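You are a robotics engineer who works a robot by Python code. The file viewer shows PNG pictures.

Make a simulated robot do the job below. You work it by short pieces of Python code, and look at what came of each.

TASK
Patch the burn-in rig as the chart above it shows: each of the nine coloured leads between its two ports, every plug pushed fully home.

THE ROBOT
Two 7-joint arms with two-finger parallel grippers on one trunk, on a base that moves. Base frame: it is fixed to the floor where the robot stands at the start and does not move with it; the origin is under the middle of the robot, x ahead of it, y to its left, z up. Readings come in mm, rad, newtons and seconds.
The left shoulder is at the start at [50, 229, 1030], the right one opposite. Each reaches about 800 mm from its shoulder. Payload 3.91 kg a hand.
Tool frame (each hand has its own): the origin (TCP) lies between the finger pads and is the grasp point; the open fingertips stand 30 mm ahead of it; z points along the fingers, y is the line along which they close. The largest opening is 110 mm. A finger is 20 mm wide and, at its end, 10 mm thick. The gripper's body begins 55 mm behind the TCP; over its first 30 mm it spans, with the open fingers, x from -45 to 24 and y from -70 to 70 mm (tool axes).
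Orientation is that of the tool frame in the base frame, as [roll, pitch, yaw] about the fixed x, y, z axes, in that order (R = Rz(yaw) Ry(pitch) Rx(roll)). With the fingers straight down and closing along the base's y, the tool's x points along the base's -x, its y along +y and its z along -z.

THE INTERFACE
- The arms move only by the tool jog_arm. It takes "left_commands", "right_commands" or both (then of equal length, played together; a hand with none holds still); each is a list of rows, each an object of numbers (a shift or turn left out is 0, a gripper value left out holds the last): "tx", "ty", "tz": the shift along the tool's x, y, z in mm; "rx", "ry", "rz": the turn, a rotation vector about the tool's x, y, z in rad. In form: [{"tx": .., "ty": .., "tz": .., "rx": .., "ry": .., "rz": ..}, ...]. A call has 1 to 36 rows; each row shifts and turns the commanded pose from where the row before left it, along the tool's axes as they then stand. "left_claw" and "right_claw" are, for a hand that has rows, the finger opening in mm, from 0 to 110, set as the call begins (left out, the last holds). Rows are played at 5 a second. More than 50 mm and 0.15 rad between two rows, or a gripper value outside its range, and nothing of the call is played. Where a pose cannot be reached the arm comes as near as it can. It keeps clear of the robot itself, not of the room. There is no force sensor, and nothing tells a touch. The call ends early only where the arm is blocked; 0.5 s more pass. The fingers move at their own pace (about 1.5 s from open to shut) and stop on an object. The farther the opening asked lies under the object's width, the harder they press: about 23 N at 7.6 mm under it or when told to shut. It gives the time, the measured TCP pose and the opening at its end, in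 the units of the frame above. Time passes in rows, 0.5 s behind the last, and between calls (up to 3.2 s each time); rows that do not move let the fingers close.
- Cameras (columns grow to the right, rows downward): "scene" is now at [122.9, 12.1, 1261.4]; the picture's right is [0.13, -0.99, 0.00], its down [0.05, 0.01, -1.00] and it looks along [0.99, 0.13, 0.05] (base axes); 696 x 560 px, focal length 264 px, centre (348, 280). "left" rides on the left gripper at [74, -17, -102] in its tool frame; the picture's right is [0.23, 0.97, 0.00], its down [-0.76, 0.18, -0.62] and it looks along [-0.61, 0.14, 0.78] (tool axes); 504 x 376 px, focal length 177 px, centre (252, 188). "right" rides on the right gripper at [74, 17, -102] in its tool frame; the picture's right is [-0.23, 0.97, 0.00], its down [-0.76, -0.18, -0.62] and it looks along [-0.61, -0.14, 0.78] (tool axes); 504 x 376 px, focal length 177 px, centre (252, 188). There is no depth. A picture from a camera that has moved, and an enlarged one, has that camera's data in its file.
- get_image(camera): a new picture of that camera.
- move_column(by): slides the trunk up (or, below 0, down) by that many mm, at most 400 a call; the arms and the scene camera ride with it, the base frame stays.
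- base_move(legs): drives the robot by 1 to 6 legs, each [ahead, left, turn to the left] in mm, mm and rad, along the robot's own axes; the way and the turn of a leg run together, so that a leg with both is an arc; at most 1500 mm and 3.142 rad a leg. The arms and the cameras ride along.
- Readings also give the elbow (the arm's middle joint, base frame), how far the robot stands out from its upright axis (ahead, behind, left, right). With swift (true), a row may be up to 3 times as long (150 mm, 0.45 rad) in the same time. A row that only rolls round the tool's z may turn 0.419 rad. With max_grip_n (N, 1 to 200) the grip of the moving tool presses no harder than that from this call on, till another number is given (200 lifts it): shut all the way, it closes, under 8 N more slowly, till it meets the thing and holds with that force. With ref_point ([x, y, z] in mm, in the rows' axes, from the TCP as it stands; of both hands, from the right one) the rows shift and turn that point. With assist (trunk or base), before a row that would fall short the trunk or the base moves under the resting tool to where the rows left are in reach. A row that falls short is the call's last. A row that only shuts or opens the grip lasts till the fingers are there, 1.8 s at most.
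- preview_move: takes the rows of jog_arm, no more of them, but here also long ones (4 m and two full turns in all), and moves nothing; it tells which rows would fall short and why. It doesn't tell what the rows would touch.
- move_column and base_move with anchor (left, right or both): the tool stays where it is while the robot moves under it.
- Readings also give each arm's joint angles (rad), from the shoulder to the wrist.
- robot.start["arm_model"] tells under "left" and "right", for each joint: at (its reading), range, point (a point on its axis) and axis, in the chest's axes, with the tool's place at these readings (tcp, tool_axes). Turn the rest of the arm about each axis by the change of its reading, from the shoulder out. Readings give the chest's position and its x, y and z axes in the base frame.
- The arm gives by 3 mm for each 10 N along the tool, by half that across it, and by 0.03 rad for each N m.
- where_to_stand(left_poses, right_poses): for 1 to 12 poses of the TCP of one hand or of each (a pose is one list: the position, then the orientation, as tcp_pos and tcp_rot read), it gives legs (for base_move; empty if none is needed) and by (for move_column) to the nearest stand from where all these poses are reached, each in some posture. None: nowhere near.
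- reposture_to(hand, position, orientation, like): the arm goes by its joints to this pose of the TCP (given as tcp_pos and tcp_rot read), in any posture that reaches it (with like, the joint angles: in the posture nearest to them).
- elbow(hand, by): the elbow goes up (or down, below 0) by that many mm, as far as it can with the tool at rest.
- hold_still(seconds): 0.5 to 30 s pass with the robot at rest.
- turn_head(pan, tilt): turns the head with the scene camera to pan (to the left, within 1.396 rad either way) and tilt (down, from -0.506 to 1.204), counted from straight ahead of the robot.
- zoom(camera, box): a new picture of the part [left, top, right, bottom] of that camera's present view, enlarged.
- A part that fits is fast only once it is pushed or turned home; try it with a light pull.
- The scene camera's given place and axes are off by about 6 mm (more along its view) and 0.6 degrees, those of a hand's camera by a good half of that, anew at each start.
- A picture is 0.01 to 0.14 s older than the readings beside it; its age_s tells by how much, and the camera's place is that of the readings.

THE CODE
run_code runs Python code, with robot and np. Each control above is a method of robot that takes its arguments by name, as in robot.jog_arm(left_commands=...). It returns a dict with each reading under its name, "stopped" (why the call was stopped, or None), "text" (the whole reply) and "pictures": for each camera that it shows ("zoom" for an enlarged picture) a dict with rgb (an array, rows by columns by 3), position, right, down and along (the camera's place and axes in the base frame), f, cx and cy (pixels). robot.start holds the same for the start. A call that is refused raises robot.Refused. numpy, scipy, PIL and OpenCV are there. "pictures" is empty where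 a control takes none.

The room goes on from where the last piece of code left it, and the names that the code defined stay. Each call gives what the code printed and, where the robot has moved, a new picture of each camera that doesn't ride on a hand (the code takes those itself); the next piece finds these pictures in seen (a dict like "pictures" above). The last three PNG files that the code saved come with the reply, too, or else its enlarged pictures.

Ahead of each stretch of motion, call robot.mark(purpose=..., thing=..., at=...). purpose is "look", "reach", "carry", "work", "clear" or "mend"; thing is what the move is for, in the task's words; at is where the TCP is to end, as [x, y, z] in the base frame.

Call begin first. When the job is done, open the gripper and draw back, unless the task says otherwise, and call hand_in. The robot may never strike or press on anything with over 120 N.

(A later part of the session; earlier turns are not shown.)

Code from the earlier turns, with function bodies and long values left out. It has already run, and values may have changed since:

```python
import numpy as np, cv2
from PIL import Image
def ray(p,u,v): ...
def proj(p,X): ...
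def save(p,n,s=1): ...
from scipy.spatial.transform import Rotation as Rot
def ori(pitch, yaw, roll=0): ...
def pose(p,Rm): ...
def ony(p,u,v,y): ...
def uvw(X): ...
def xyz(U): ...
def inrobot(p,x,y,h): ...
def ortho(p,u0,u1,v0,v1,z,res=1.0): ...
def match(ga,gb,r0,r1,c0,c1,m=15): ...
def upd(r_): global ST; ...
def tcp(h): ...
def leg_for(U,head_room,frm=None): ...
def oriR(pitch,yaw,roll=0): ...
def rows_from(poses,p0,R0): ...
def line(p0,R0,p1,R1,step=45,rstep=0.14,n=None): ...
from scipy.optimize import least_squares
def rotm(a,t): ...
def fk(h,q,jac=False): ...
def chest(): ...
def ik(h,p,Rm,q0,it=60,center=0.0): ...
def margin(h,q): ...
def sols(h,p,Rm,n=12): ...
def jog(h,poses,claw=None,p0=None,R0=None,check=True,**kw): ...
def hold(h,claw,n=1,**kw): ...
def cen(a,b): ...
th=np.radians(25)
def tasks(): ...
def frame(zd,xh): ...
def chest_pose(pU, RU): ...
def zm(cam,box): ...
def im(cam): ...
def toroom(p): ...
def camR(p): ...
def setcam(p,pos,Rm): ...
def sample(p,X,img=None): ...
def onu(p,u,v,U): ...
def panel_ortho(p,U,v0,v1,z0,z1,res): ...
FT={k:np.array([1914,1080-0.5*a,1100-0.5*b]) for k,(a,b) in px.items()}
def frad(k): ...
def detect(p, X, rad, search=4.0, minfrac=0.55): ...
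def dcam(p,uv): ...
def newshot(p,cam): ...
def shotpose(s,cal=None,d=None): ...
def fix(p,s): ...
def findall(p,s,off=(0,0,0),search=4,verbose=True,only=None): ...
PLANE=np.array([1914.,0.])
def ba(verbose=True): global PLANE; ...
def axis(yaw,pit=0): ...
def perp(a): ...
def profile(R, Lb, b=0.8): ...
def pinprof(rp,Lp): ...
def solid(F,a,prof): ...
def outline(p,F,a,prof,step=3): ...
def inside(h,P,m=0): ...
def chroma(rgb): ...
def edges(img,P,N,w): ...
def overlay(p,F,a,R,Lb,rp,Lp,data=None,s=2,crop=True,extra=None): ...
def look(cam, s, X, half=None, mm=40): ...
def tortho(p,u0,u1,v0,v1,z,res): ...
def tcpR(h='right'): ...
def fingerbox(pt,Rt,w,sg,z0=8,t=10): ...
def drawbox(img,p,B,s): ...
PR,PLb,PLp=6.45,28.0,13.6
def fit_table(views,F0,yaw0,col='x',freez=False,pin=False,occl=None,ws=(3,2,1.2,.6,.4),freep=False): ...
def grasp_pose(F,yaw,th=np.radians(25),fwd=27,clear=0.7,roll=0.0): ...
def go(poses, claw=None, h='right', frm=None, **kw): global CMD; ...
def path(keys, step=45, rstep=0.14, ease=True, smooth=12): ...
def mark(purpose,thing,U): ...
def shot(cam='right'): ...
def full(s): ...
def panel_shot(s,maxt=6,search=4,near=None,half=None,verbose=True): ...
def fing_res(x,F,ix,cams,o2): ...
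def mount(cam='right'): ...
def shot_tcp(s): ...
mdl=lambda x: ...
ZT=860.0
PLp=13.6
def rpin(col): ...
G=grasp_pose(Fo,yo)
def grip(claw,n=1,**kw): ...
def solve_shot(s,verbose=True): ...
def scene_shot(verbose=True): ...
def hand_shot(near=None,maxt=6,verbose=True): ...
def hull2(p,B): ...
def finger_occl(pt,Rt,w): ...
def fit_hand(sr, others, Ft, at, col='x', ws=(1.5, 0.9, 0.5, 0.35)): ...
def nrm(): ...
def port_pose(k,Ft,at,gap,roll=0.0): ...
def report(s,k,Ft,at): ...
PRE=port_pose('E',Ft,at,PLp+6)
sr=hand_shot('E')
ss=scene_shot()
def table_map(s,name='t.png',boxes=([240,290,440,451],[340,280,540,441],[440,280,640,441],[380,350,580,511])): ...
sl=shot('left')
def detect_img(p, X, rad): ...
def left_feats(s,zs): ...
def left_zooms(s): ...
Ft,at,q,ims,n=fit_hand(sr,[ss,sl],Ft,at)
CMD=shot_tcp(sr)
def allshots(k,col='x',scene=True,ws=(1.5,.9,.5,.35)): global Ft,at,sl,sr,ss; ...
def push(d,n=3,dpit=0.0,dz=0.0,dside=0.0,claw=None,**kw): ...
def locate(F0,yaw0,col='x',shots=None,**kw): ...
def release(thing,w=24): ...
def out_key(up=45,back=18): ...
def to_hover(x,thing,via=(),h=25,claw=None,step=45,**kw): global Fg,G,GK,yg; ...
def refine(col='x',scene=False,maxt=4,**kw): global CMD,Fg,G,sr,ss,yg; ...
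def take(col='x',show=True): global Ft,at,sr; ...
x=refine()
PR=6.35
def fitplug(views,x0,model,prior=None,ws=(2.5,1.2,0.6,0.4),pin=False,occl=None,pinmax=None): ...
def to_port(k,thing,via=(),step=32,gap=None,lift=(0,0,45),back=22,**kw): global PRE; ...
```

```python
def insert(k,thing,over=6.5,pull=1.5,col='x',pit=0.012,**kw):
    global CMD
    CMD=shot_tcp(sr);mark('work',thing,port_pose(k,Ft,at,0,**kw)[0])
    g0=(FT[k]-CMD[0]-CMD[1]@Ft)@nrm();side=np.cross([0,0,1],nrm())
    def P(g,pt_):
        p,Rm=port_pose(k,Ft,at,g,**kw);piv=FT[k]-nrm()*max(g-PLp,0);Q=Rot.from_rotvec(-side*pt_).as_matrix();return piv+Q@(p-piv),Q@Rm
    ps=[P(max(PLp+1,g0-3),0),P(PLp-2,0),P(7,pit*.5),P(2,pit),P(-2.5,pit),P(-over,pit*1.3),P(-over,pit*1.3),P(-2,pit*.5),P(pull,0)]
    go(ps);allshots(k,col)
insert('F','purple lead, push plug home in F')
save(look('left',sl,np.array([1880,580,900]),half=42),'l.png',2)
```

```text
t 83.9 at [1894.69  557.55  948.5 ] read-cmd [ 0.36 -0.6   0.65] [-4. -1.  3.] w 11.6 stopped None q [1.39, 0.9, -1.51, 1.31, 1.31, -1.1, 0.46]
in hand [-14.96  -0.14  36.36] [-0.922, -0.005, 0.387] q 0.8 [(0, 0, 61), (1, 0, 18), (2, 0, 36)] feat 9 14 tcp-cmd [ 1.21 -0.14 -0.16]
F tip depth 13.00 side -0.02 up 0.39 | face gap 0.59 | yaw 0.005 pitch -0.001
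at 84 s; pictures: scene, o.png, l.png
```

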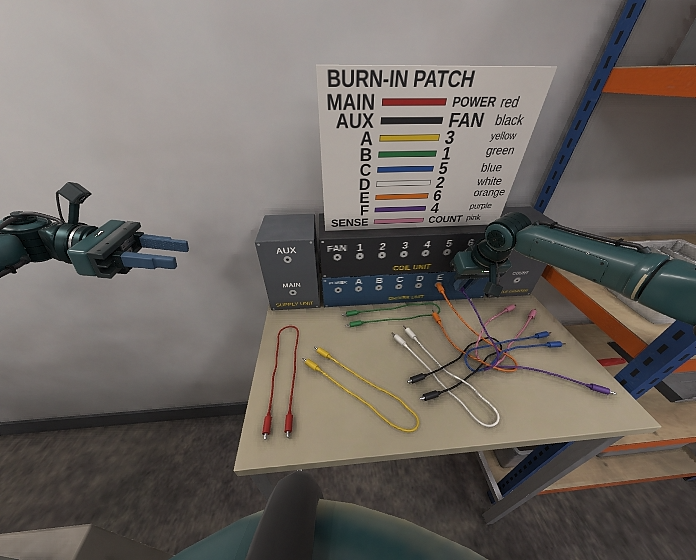

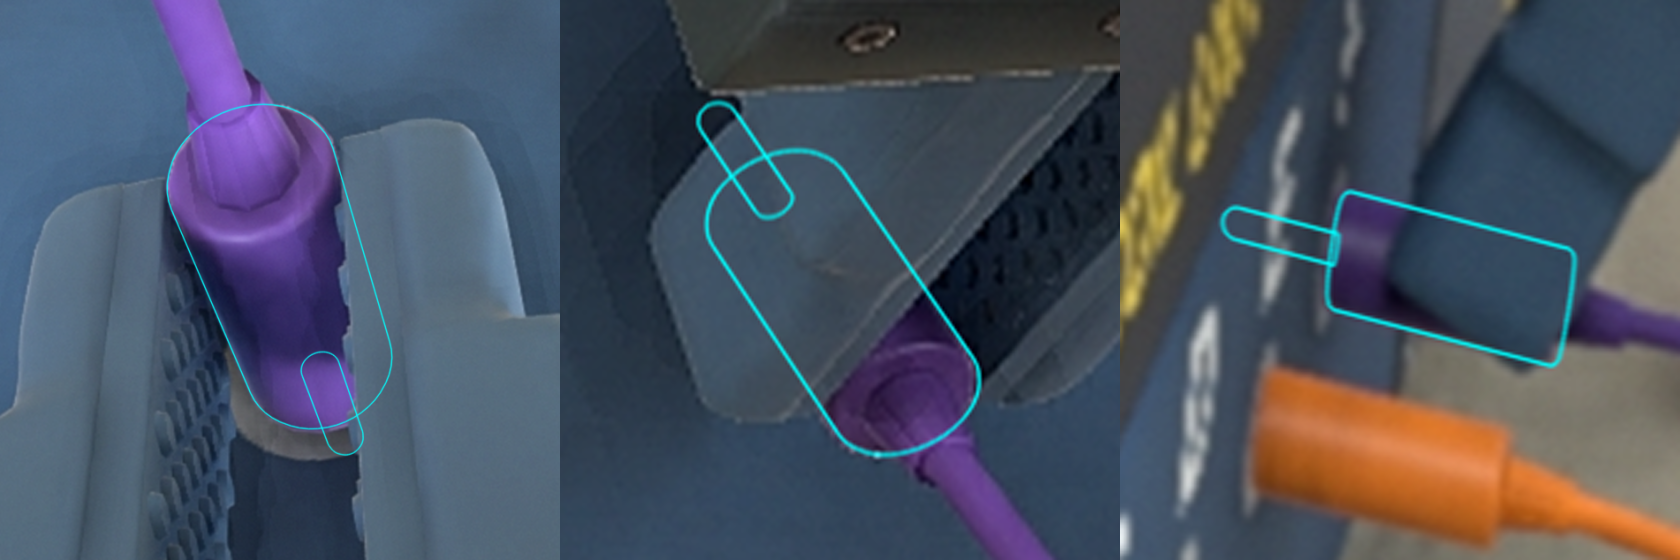

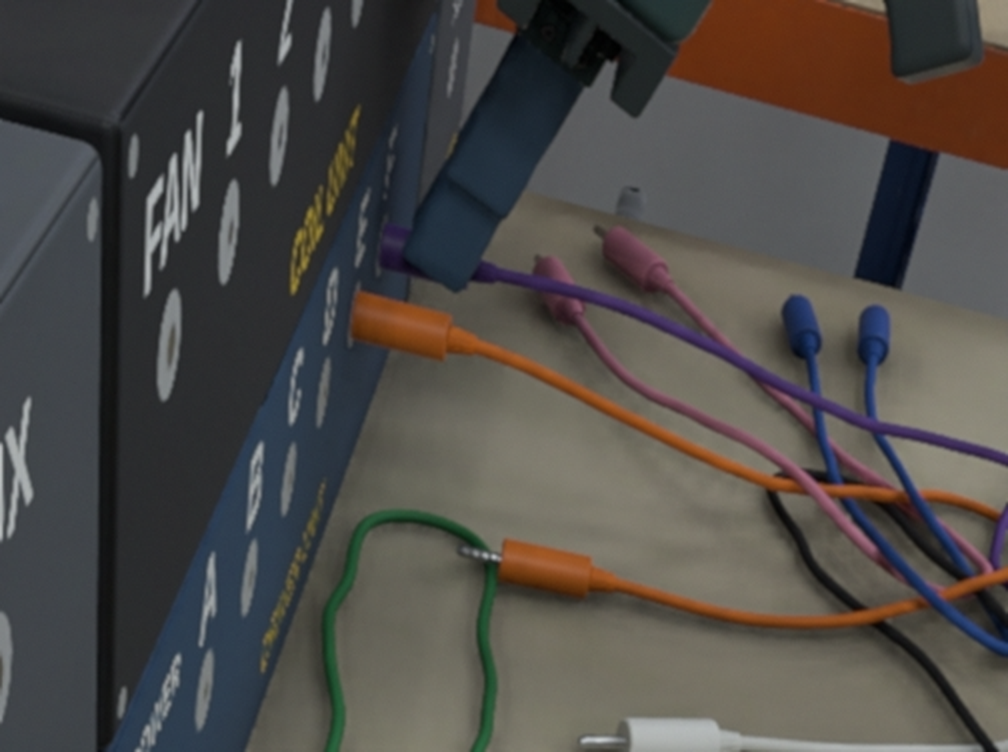

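```python
def seat(k,shots,col='x',occl=None):
    n=nrm();side=np.cross([0,0,1],n);out=[];ims=[]
    def mdl(x):
        a=n+side*x[3]+np.array([0,0,x[4]]);return FT[k]-n*x[0]+side*x[1]+np.array([0,0,x[2]]),a/np.linalg.norm(a),PR,PLb,rpin(col),PLp
    for s in shots:
        v=look(s['cam'],s,FT[k]-n*12,half=58 if s['cam']=='scene' else 42)
        x,d,q=fitplug([v],[0.2,0,0,0,0],mdl,prior=lambda x:np.array([x[0]/5,x[1]/.1,x[2]/.1,x[3]/.01,x[4]/.01]),ws=(1.5,.8,.4),occl=occl)
        out.append((s['cam'],round(float(x[0]),2),round(float(x[4]),3),round(q,2),sum(len(e[2]) for e in d)));ims.append(overlay(v,*mdl(x)))
    print(k,out);return ims
pt,Rt=shot_tcp(sr);oc=finger_occl(pt,Rt,sr['w'])
a=seat('E',[sr,ss,sl],occl=oc);b=seat('F',[sr,ss,sl],occl=oc)
Image.fromarray(np.vstack([np.hstack(a),np.hstack(b)])).resize((1260,840)).save('o.png')
```

```text
E [('right', -0.29, 0.011, 0.94, 120), ('scene', -0.3, 0.001, 0.95, 91), ('left', 0.31, -0.001, 0.48, 78)]
F [('right', -0.09, 0.003, 0.89, 61), ('scene', 0.23, -0.003, 1.0, 19), ('left', 0.58, 0.0, 0.41, 36)]
at 84 s; pictures: o.png
```

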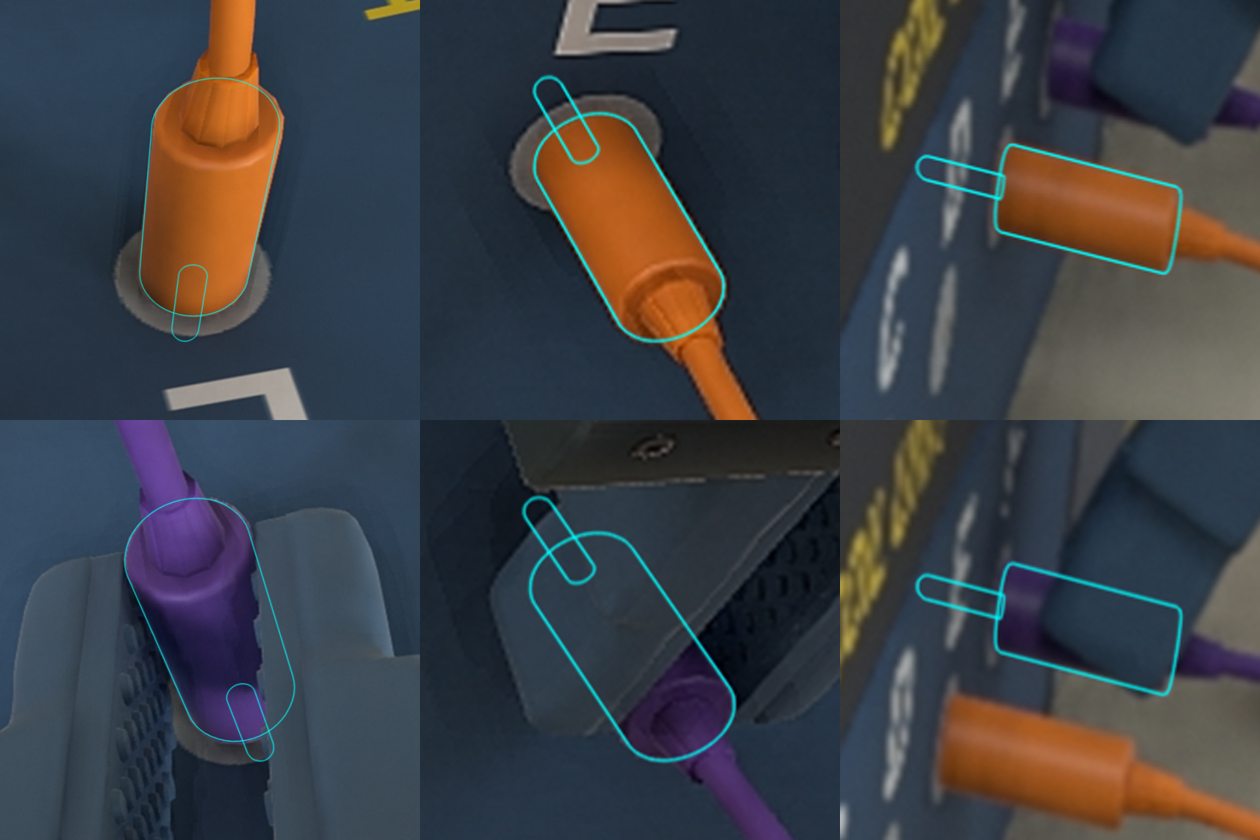

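```python
x=locate([1872,630],0.0,shots=[ss,sr],pin=True,freep=True,freez=True)
# hand outline from the hand camera
t_,M_=mount();pc=dict(position=t_,right=M_[:,0],down=M_[:,1],along=M_[:,2],f=177,cx=252,cy=188)
for uv in((230,507),(805,422),(160,610),(902,527)):
    o,d=ray(pc,uv[0]/2,uv[1]/2);print(o+d*(24-o[0])/d[0])
HS=dict(orange=(6,18,140,255,40,255),yellow=(19,32,140,255,60,255),green=(50,85,90,255,25,255),blue=(107,120,140,255,30,255),purple=(122,150,80,255,25,255),pink=(155,178,50,150,70,255),red=(174,184,130,255,35,255),white=(0,180,0,28,120,255),black=(0,180,0,90,0,58))
def cmask(p,col):
    h=cv2.cvtColor(p['rgb'],cv2.COLOR_RGB2HSV).astype(int);a,b,c_,d,e,f_=HS[col]
    return ((((h[...,0]>=a)&(h[...,0]<=b))|((h[...,0]+180>=a)&(h[...,0]+180<=b)))&(h[...,1]>=c_)&(h[...,1]<=d)&(h[...,2]>=e)&(h[...,2]<=f_)).astype(np.uint8)*255
def carve(col,views,u,v,z,res=1.5):
    U,V,Z=np.meshgrid(np.arange(*u,res),np.arange(*v,res),np.arange(*z,res),indexing='ij');X=np.stack([U,V,Z],-1).reshape(U.shape[0],-1,3);ok=np.ones(X.shape[:2],bool)
    for p in views: ok&=sample(p,X,cmask(p,col))>127
    return X[ok]
def slices(P,step=10):
    for u in np.arange(np.floor(P[:,0].max()/step)*step,P[:,0].min(),-step):
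        Q=P[np.abs(P[:,0]-u)<1][:,1:]
        if len(Q)==0: continue
        from scipy.cluster.hierarchy import fclusterdata
        lb=fclusterdata(Q,4,criterion='distance') if len(Q)>1 else np.array([1])
        print(int(u),[tuple(Q[lb==l].mean(0).round().astype(int).tolist()) for l in np.unique(lb)])
Xc=np.array([1840,605,890.]);P=carve('orange',[look('scene',ss,Xc),look('left',sl,Xc,half=50)],(1760,1900),(540,660),(860,935));slices(P)
```

```text
plug [1870.61, 629.634, 865.728, 0.041, -0.011] q 0.99
[ 24.   -52.53 -57.19]
[ 24.    54.3  -57.89]
[ 24.   -52.97 -75.58]
[ 24.    54.29 -75.4 ]
1890 [(614, 921)]
1880 [(611, 919)]
1870 [(628, 865), (609, 916)]
1860 [(631, 868), (608, 914)]
1850 [(604, 909), (631, 868)]
1840 [(598, 904), (631, 868)]
1830 [(628, 866), (595, 901)]
1820 [(588, 895), (627, 865)]
1810 [(657, 924), (582, 891), (627, 864)]
1800 [(656, 922), (576, 887), (626, 864)]
1790 [(658, 924), (567, 882), (624, 863)]
1780 [(624, 864), (551, 874), (561, 880)]
1770 [(556, 880), (622, 866), (658, 924)]
at 84 s; pictures: o.png
```

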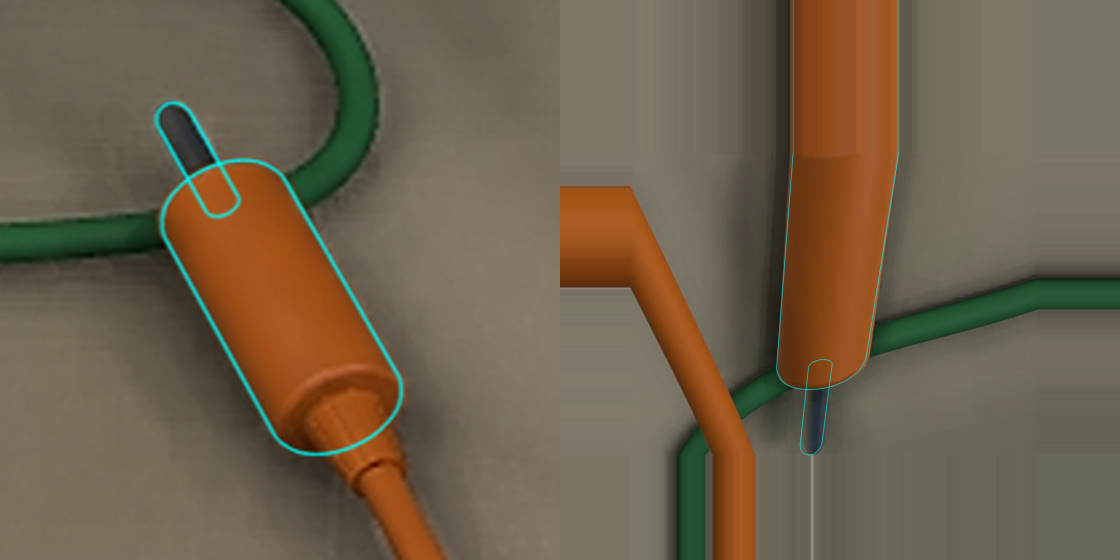

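```python
def to_hover(x,thing,via=(),h=25,claw=None,step=45,off=(0,0,0),off2=None,h2=30,**kw):
    global G,Fg,yg,GK
    Fg,yg,GK=x[:3].copy(),x[3],kw;G=grasp_pose(Fg,yg,**kw);mark('reach',thing,G[0]);off=np.array(off,float);off2=off if off2 is None else np.array(off2,float)
    keys=[CMD]+list(via)+[(G[0]+[0,0,h+h2]+off2,G[1]),(G[0]+[0,0,h]+off,G[1])]
    go(path(keys,step=step),claw=claw)
release('purple lead, plug in F',22)
x[2]=ZT+PR
to_hover(x,'orange lead, second plug',via=[out_key(45,15),(np.array([1860,625,985.]),CMD[1])],off=(0,7,0),off2=(0,14,0),step=40)
x=refine();save(sr['img'],'r.png',2)
ss=scene_shot(False);seat('F',[sr,ss]);
```

```text
t 84.7 w 21.7 at [1894.14  558.21  948.9 ] None
t 86.5 at [1841.59  635.76  917.6 ] read-cmd [-2.04  0.24  0.48] [-2.  2.  0.] w 21.7 stopped None q [1.31, 0.93, -1.55, 1.64, 1.09, -1.07, 0.79]
tcp-cmd [-0.81  0.98 -0.01] feat 6
plug [1869.734, 630.098, 866.357, 0.073, -0.001] q 0.96
F [('right', 0.99, -0.012, 0.98, 81), ('scene', 2.55, 0.003, 0.36, 35)]
at 86 s; pictures: scene, o.png, r.png
```

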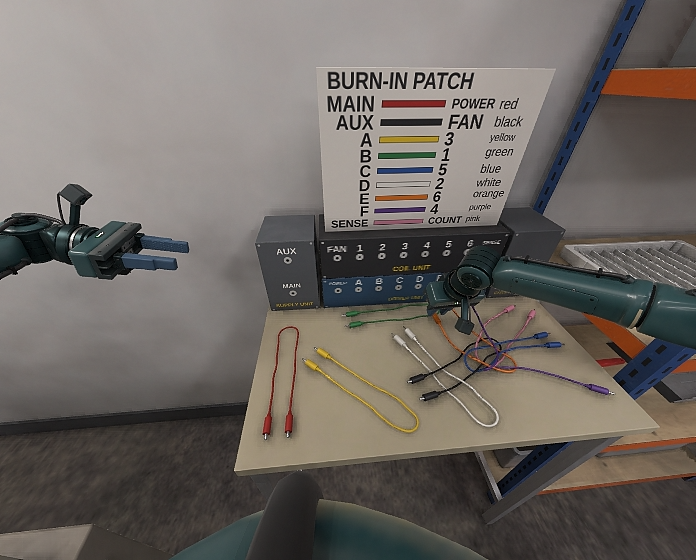

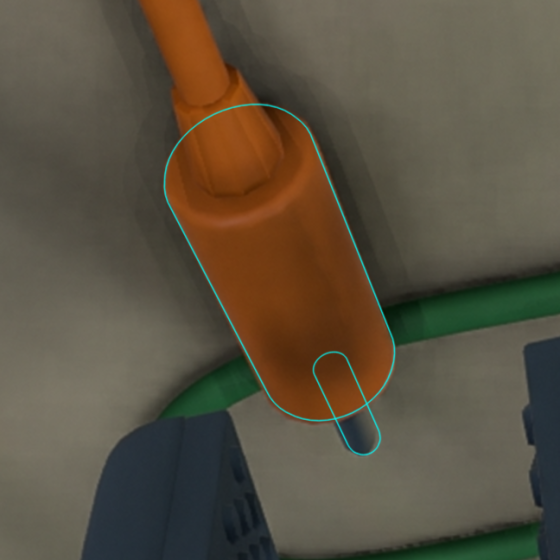

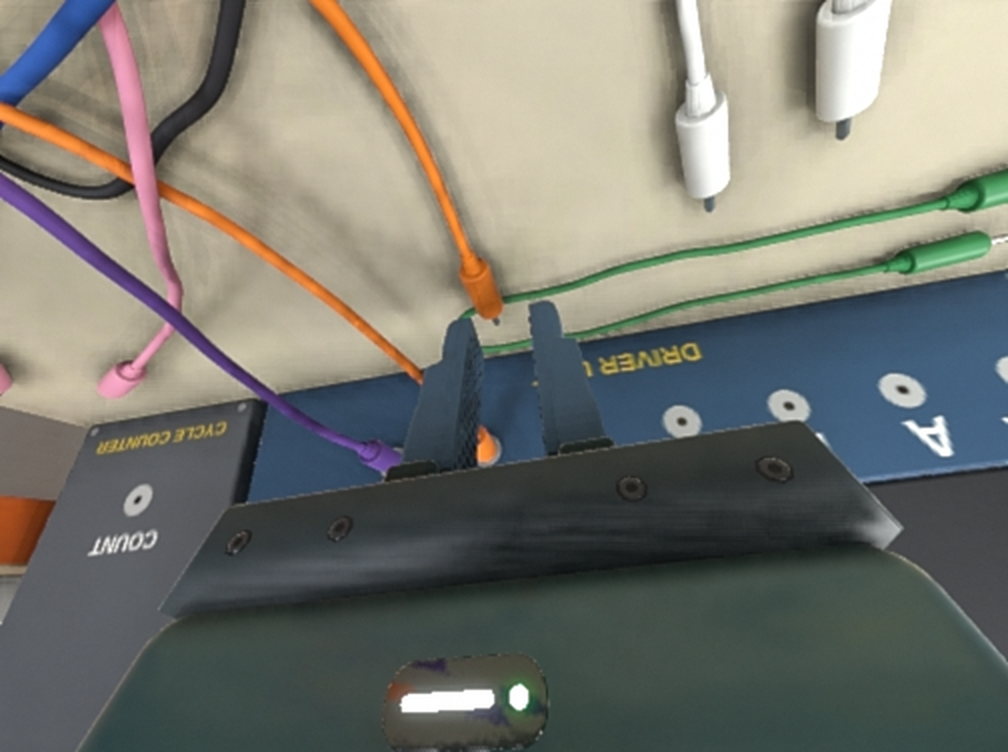

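```python
def take(col='x',via=None):
    global sr,Ft,at
    keys=[CMD]+([(G[0]+[0,0,via],G[1])] if via else [])+[G]
    go((line(*CMD,*keys[1],n=1)+line(*keys[1],*G,n=2)) if via else path(keys,step=16,smooth=0));grip(0)
    sr=hand_shot(maxt=3,verbose=False);pt,Rt=shot_tcp(sr);Ft=Rt.T@(Fg-pt);Ft[1]=0;at=Rt.T@axis(yg);at[1]=0;at/=np.linalg.norm(at);F0=Ft.copy()
    Ft,at,q,ims,n=fit_hand(sr,[],Ft,at,col);print('tcp-G',pt-G[0],'expected',F0,'in hand',Ft,at.round(3).tolist(),'q',round(q,2),n)
    Image.fromarray(np.hstack(ims)).save('o2.png')
take(via=15);save(sr['img'],'r.png',2)
```

```text
t 87.3 at [1843.44  627.46  894.5 ] read-cmd [ 0.63 -0.68  2.38] [-2. -1. -1.] w 21.7 stopped None q [1.26, 0.94, -1.56, 1.6, 1.08, -1.0, 0.74]
t 87.9 w 11.4 at [1843.33  627.56  894.7 ] None
tcp-G [-0.89 -0.58  1.3 ] expected [-13.8    0.    36.36] in hand [-12.67   0.18  34.47] [-0.905, 0.002, 0.424] q 1.0 [(0, 0, 61)]
at 88 s; pictures: scene, o2.png, r.png
```

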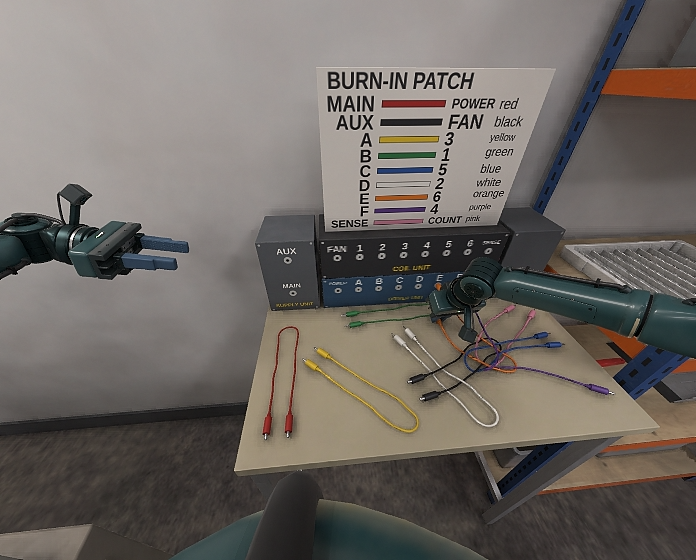

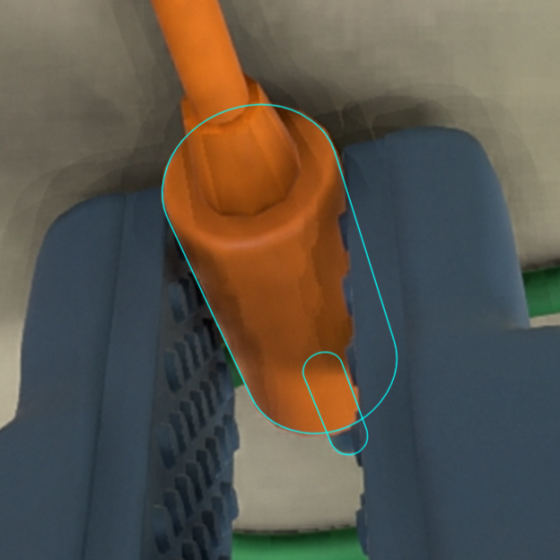

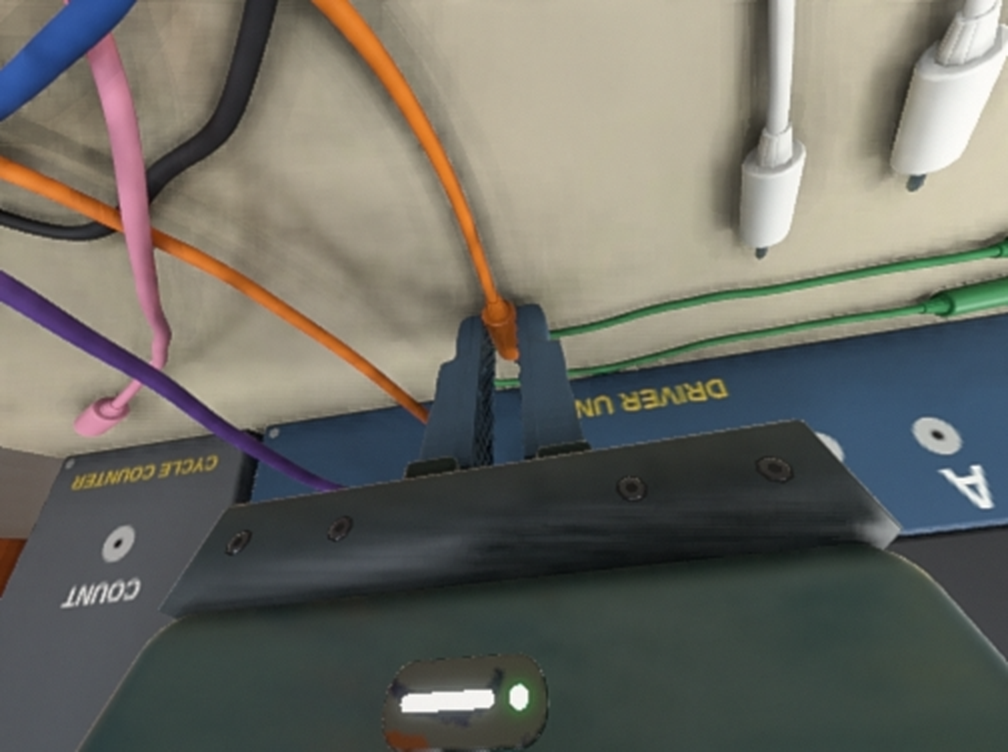

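```python
to_port('n6','orange lead, plug to port 6',lift=(-8,4,75),step=26)
allshots('n6');table_map(ss)
```

```text
t 90.2 at [1878.72  556.51 1046.4 ] read-cmd [-0.58 -1.6   0.83] [ 1. -0.  5.] w 11.3 stopped None q [1.52, 0.99, -1.43, 1.45, 1.33, -1.27, 0.48]
in hand [-13.14   0.03  35.36] [-0.906, -0.002, 0.424] q 0.56 [(0, 0, 62), (1, 0, 26), (2, 0, 40), (2, 1, 34)] feat 17 15 tcp-cmd [ 0.08 -1.77  0.37]
n6 tip depth -4.07 side -1.65 up -0.19 | face gap 17.67 | yaw 0.004 pitch 0.001
at 90 s; pictures: scene, o.png, t.png
```

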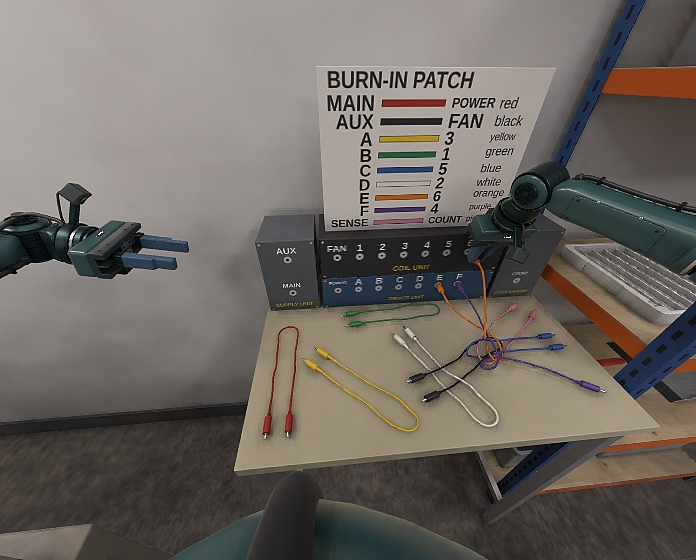

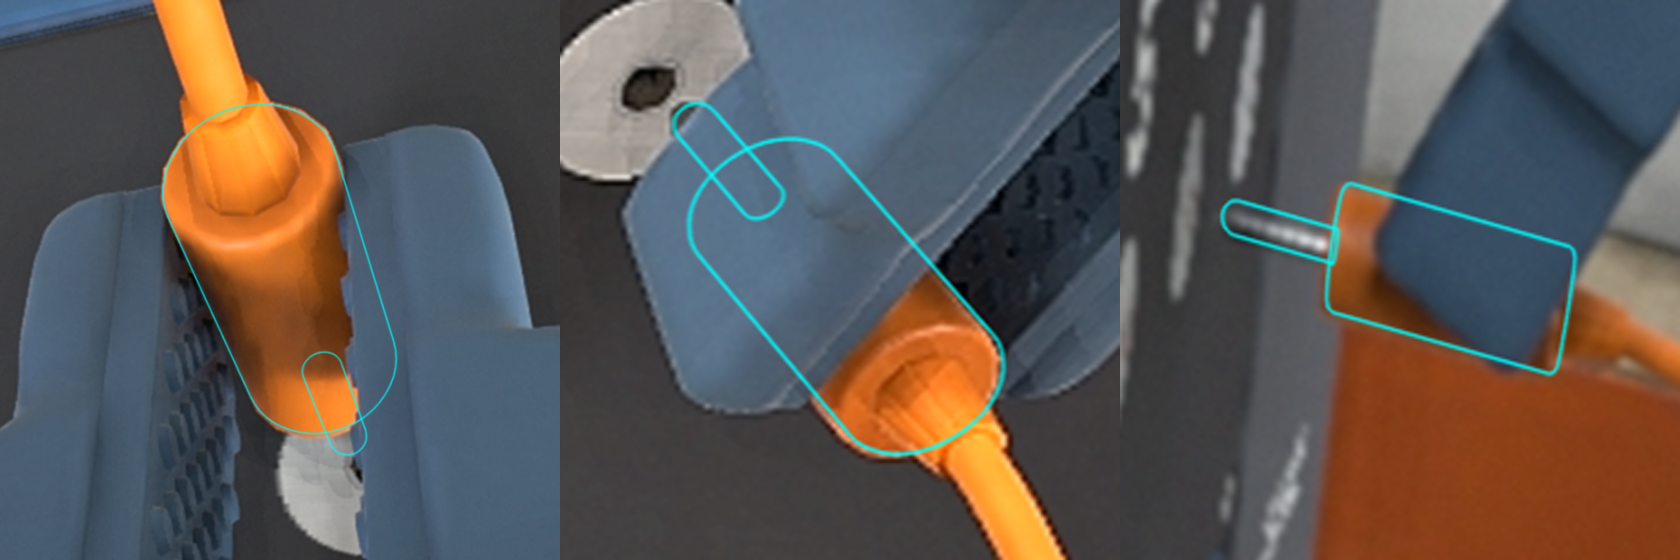

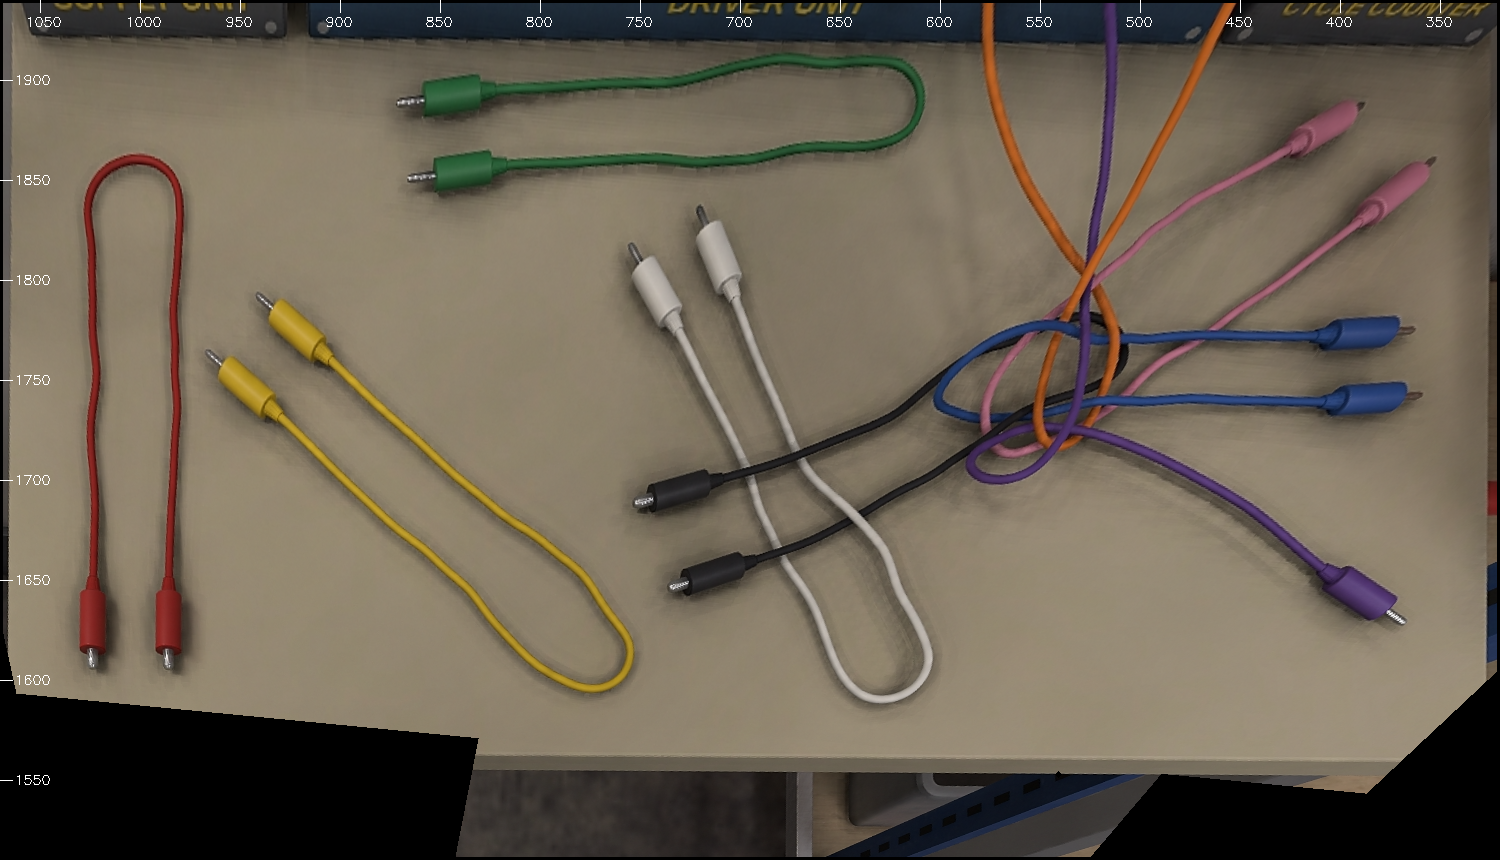

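```python
insert('n6','orange lead, push plug home in 6')
pt,Rt=shot_tcp(sr);oc=finger_occl(pt,Rt,sr['w'])
a=seat('n6',[sr],occl=oc)+seat('E',[sr,ss],occl=oc)+seat('F',[sr,ss],occl=oc)
Image.fromarray(np.hstack(a)).resize((1750,350)).save('s.png')
```

```text
t 92.8 at [1896.76  558.08 1045.9 ] read-cmd [ 1.18  0.04 -0.27] [-2.  0. -3.] w 11.3 stopped None q [1.54, 0.94, -1.45, 1.37, 1.34, -1.26, 0.47]
in hand [-13.23   0.06  34.81] [-0.92, 0.001, 0.39] q 0.88 [(0, 0, 62), (1, 0, 26), (2, 0, 41)] feat 16 15 tcp-cmd [ 0.93  0.24 -0.14]
n6 tip depth 12.88 side 0.12 up 0.93 | face gap 0.71 | yaw -0.000 pitch 0.038
n6 [('right', 0.55, 0.009, 1.0, 60)]
E [('right', -0.24, 0.009, 0.96, 151), ('scene', -0.29, -0.008, 0.87, 91)]
F [('right', -0.26, 0.003, 0.96, 147), ('scene', -0.46, -0.001, 1.0, 92)]
at 93 s; pictures: scene, o.png, s.png
```

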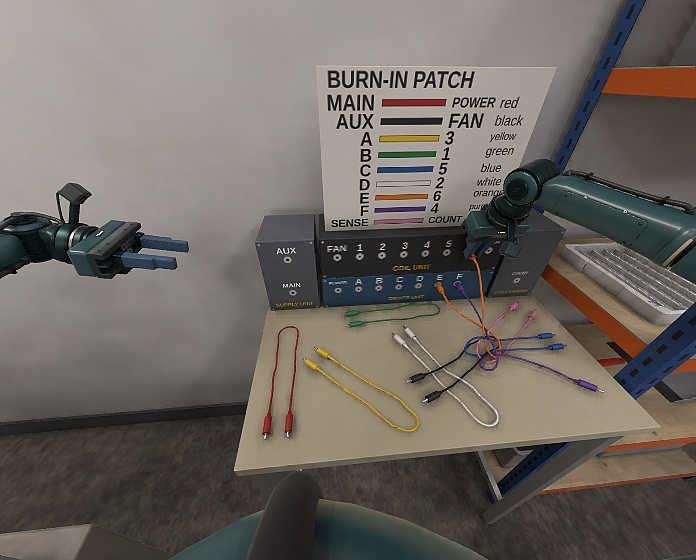

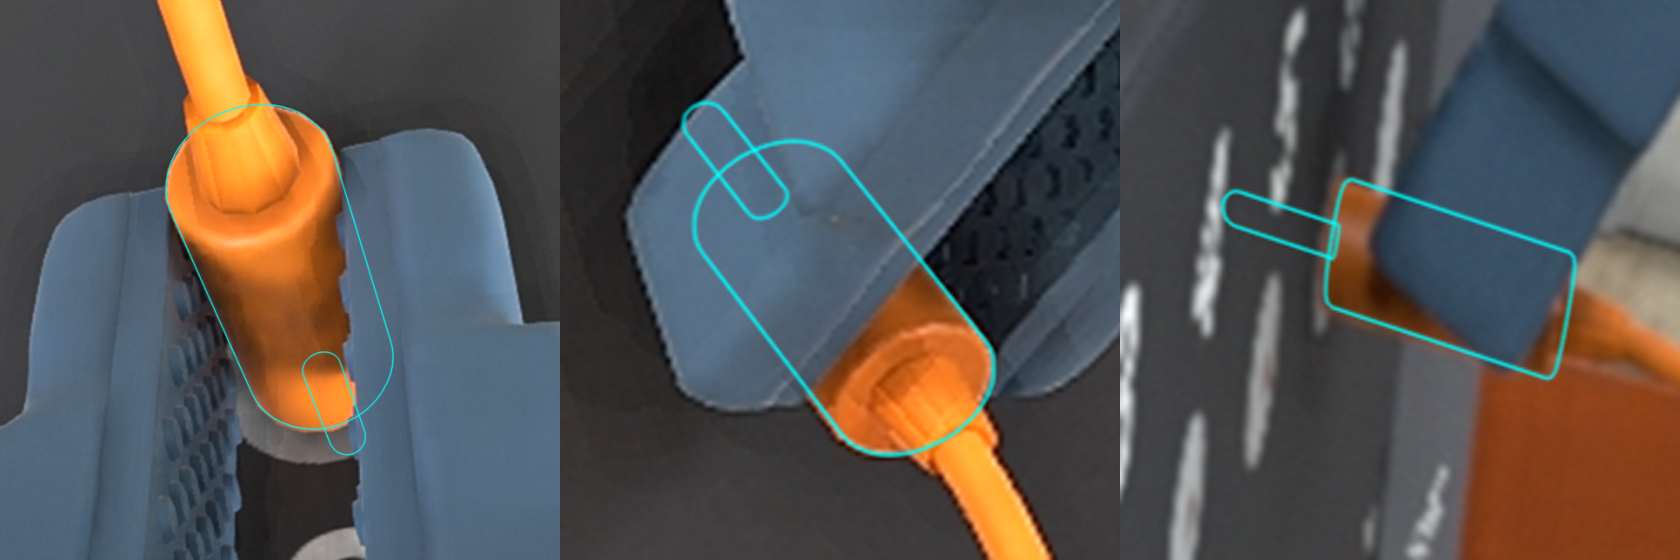

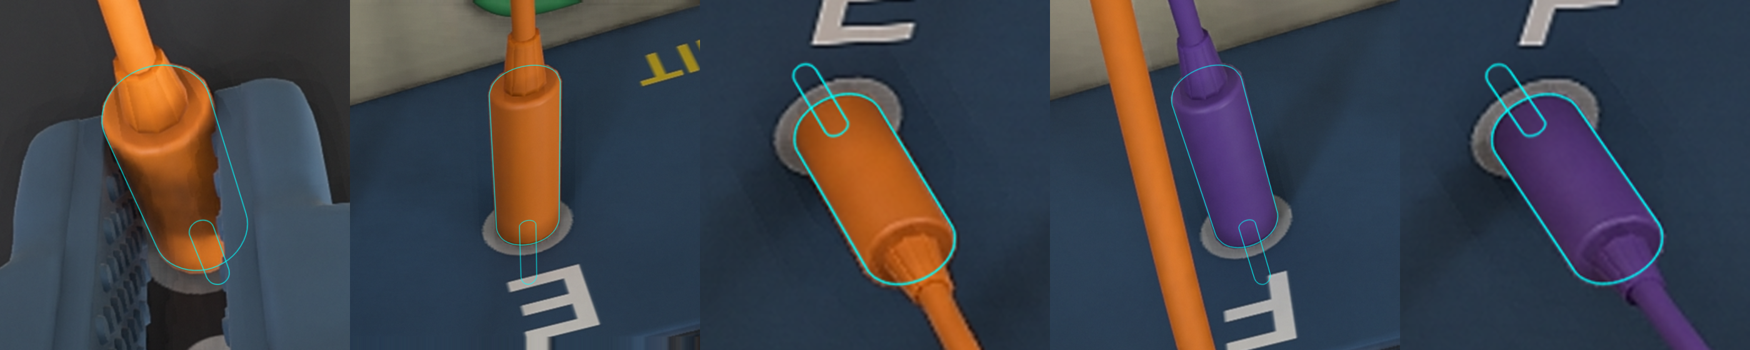

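```python
def repress(k,over=8.5,col='x',back=0.7):
    global CMD
    p0,R0=shot_tcp(sr);n=nrm()
    go([(p0+n*d,R0) for d in(3,over-1.5,over,over,3,-back)]);allshots(k,col)
    pt,Rt=shot_tcp(sr);return seat(k,[sr],col,occl=finger_occl(pt,Rt,sr['w']))
a=repress('n6',9.0)
```

```text
t 94.3 at [1896.84  558.29 1045.8 ] read-cmd [ 1.03 -0.   -0.24] [-2. -3. -9.] w 11.3 stopped None q [1.54, 0.94, -1.45, 1.37, 1.33, -1.26, 0.48]
in hand [-13.02  -0.07  35.09] [-0.914, -0.001, 0.406] q 0.88 [(0, 0, 63), (1, 0, 25), (2, 0, 41)] feat 16 15 tcp-cmd [ 0.89  0.24 -0.02]
n6 tip depth 13.09 side -0.07 up 0.46 | face gap 0.50 | yaw -0.009 pitch 0.024
n6 [('right', 0.3, 0.013, 1.0, 62)]
at 94 s; pictures: scene, o.png
```

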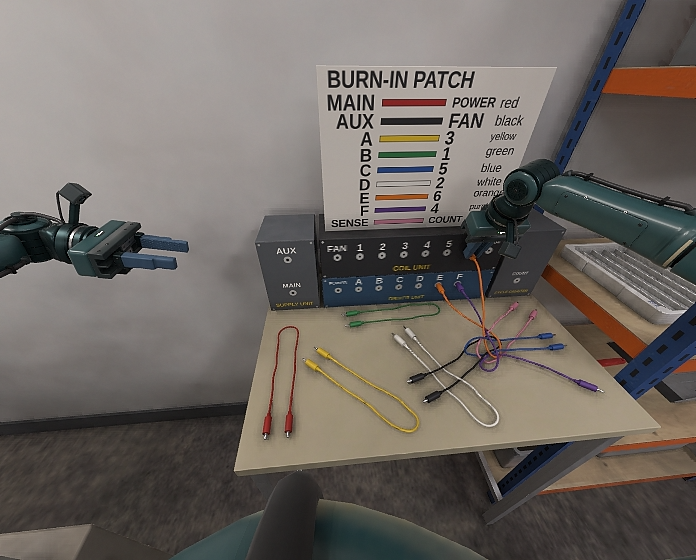

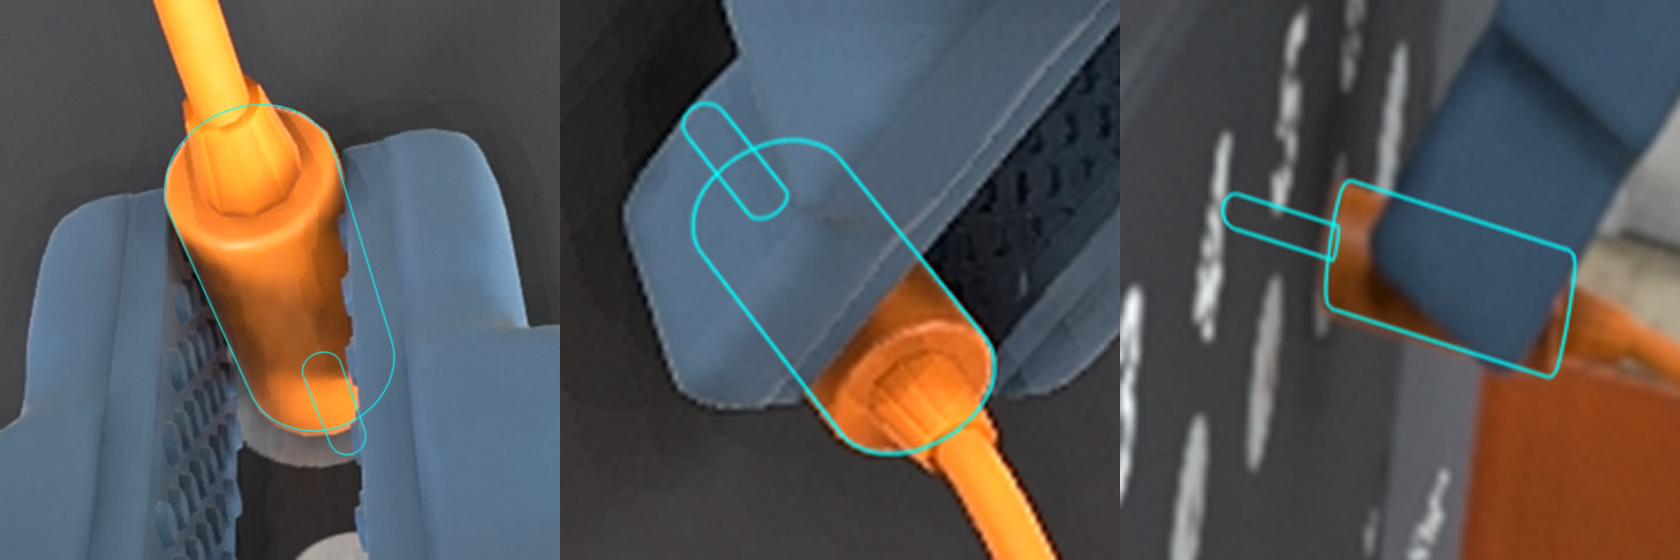

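```python
x=locate([1856,359],-0.8,shots=[ss],pin=True)
release('orange lead, plug in 6',24)
to_hover(x,'pink lead, first plug',via=[out_key(35,12),(np.array([1860,470,1060.]),ori(th,-0.3))])
x=refine();save(sr['img'],'r.png',2)
ss=scene_shot(False);a=seat('n6',[ss]);Image.fromarray(a[0]).save('s.png')
```

```text
plug [1852.279, 363.378, 866.352, -0.885, 0.0] q 0.91
t 94.9 w 24.4 at [1896.34  558.25 1045.3 ] None
t 97.2 at [1834.14  385.35  918.1 ] read-cmd [-1.03  1.08  0.98] [-3. -1. -3.] w 24.4 stopped None q [1.33, 1.09, -1.56, 1.24, 1.12, -1.14, 1.18]
tcp-cmd [-1.11  1.13  0.01] feat 3
plug [1852.225, 363.304, 866.361, -0.897, 0.001] q 0.96
n6 [('scene', -0.19, 0.024, 0.68, 97)]
at 97 s; pictures: scene, o.png, r.png, s.png
```

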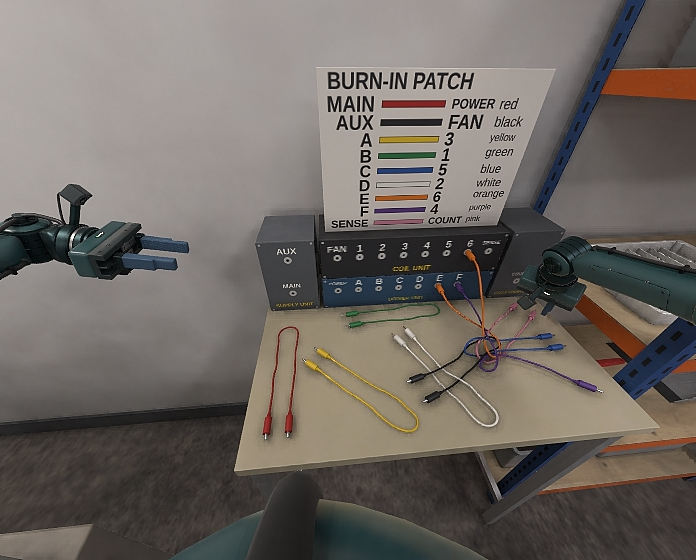

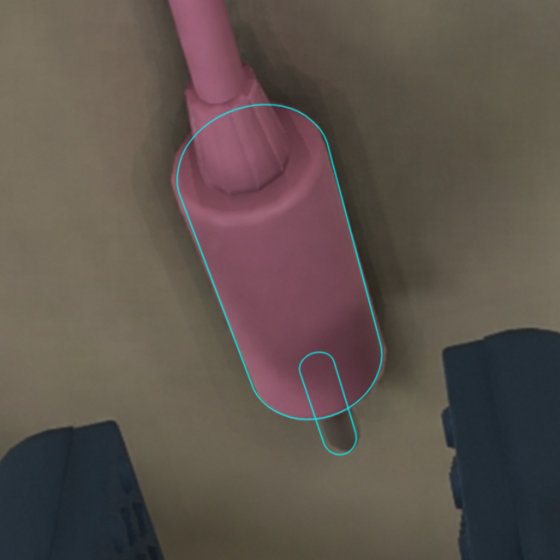

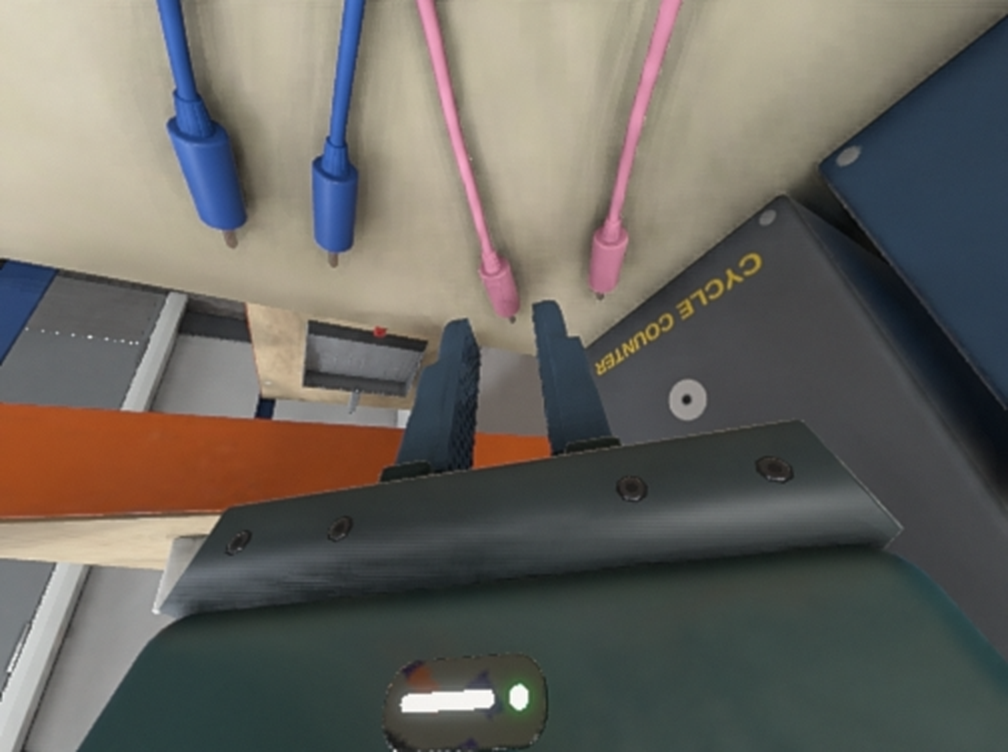

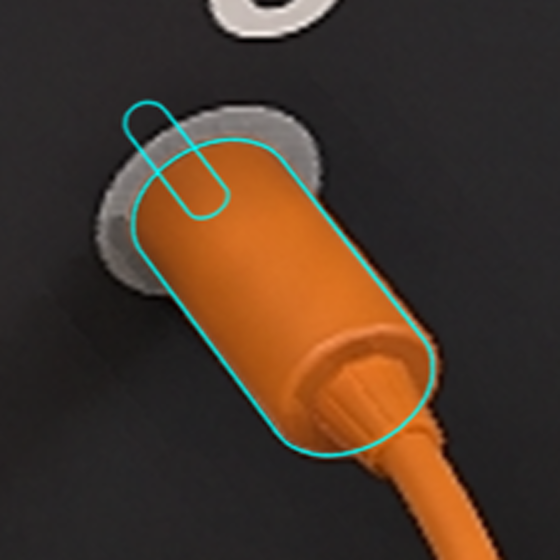

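```python
take()
to_port('COUNT','pink lead, plug to port COUNT',lift=(-2,2,42),step=28,back=16)
allshots('COUNT');table_map(ss)
```

```text
t 98.2 at [1834.9  384.5  894.1] read-cmd [-0.47  0.1   1.97] [ 2.  2. -1.] w 24.4 stopped None q [1.28, 1.06, -1.56, 1.18, 1.12, -1.09, 1.18]
t 98.7 w 11.8 at [1834.99  384.6   894.  ] None
tcp-G [-0.6  -0.45 -0.22] expected [-13.79   0.    34.53] in hand [-13.38   0.06  33.87] [-0.914, 0.003, 0.405] q 1.0 [(0, 0, 61)]
t 101.2 at [1876.68  390.82  945.7 ] read-cmd [-1.6  -0.08  0.63] [  5.   0. -10.] w 11.7 stopped None q [1.33, 1.04, -1.44, 0.97, 1.54, -1.02, -0.06]
in hand [-13.73  -0.04  34.73] [-0.906, 0.005, 0.422] q 0.78 [(0, 0, 60), (1, 0, 18), (1, 1, 13), (2, 0, 28), (2, 1, 23)] feat 5 15 tcp-cmd [-0.5  -0.76 -0.47]
COUNT tip depth -4.83 side -1.03 up -1.38 | face gap 18.43 | yaw -0.006 pitch -0.019
at 101 s; pictures: scene, o2.png, o.png, t.png
```

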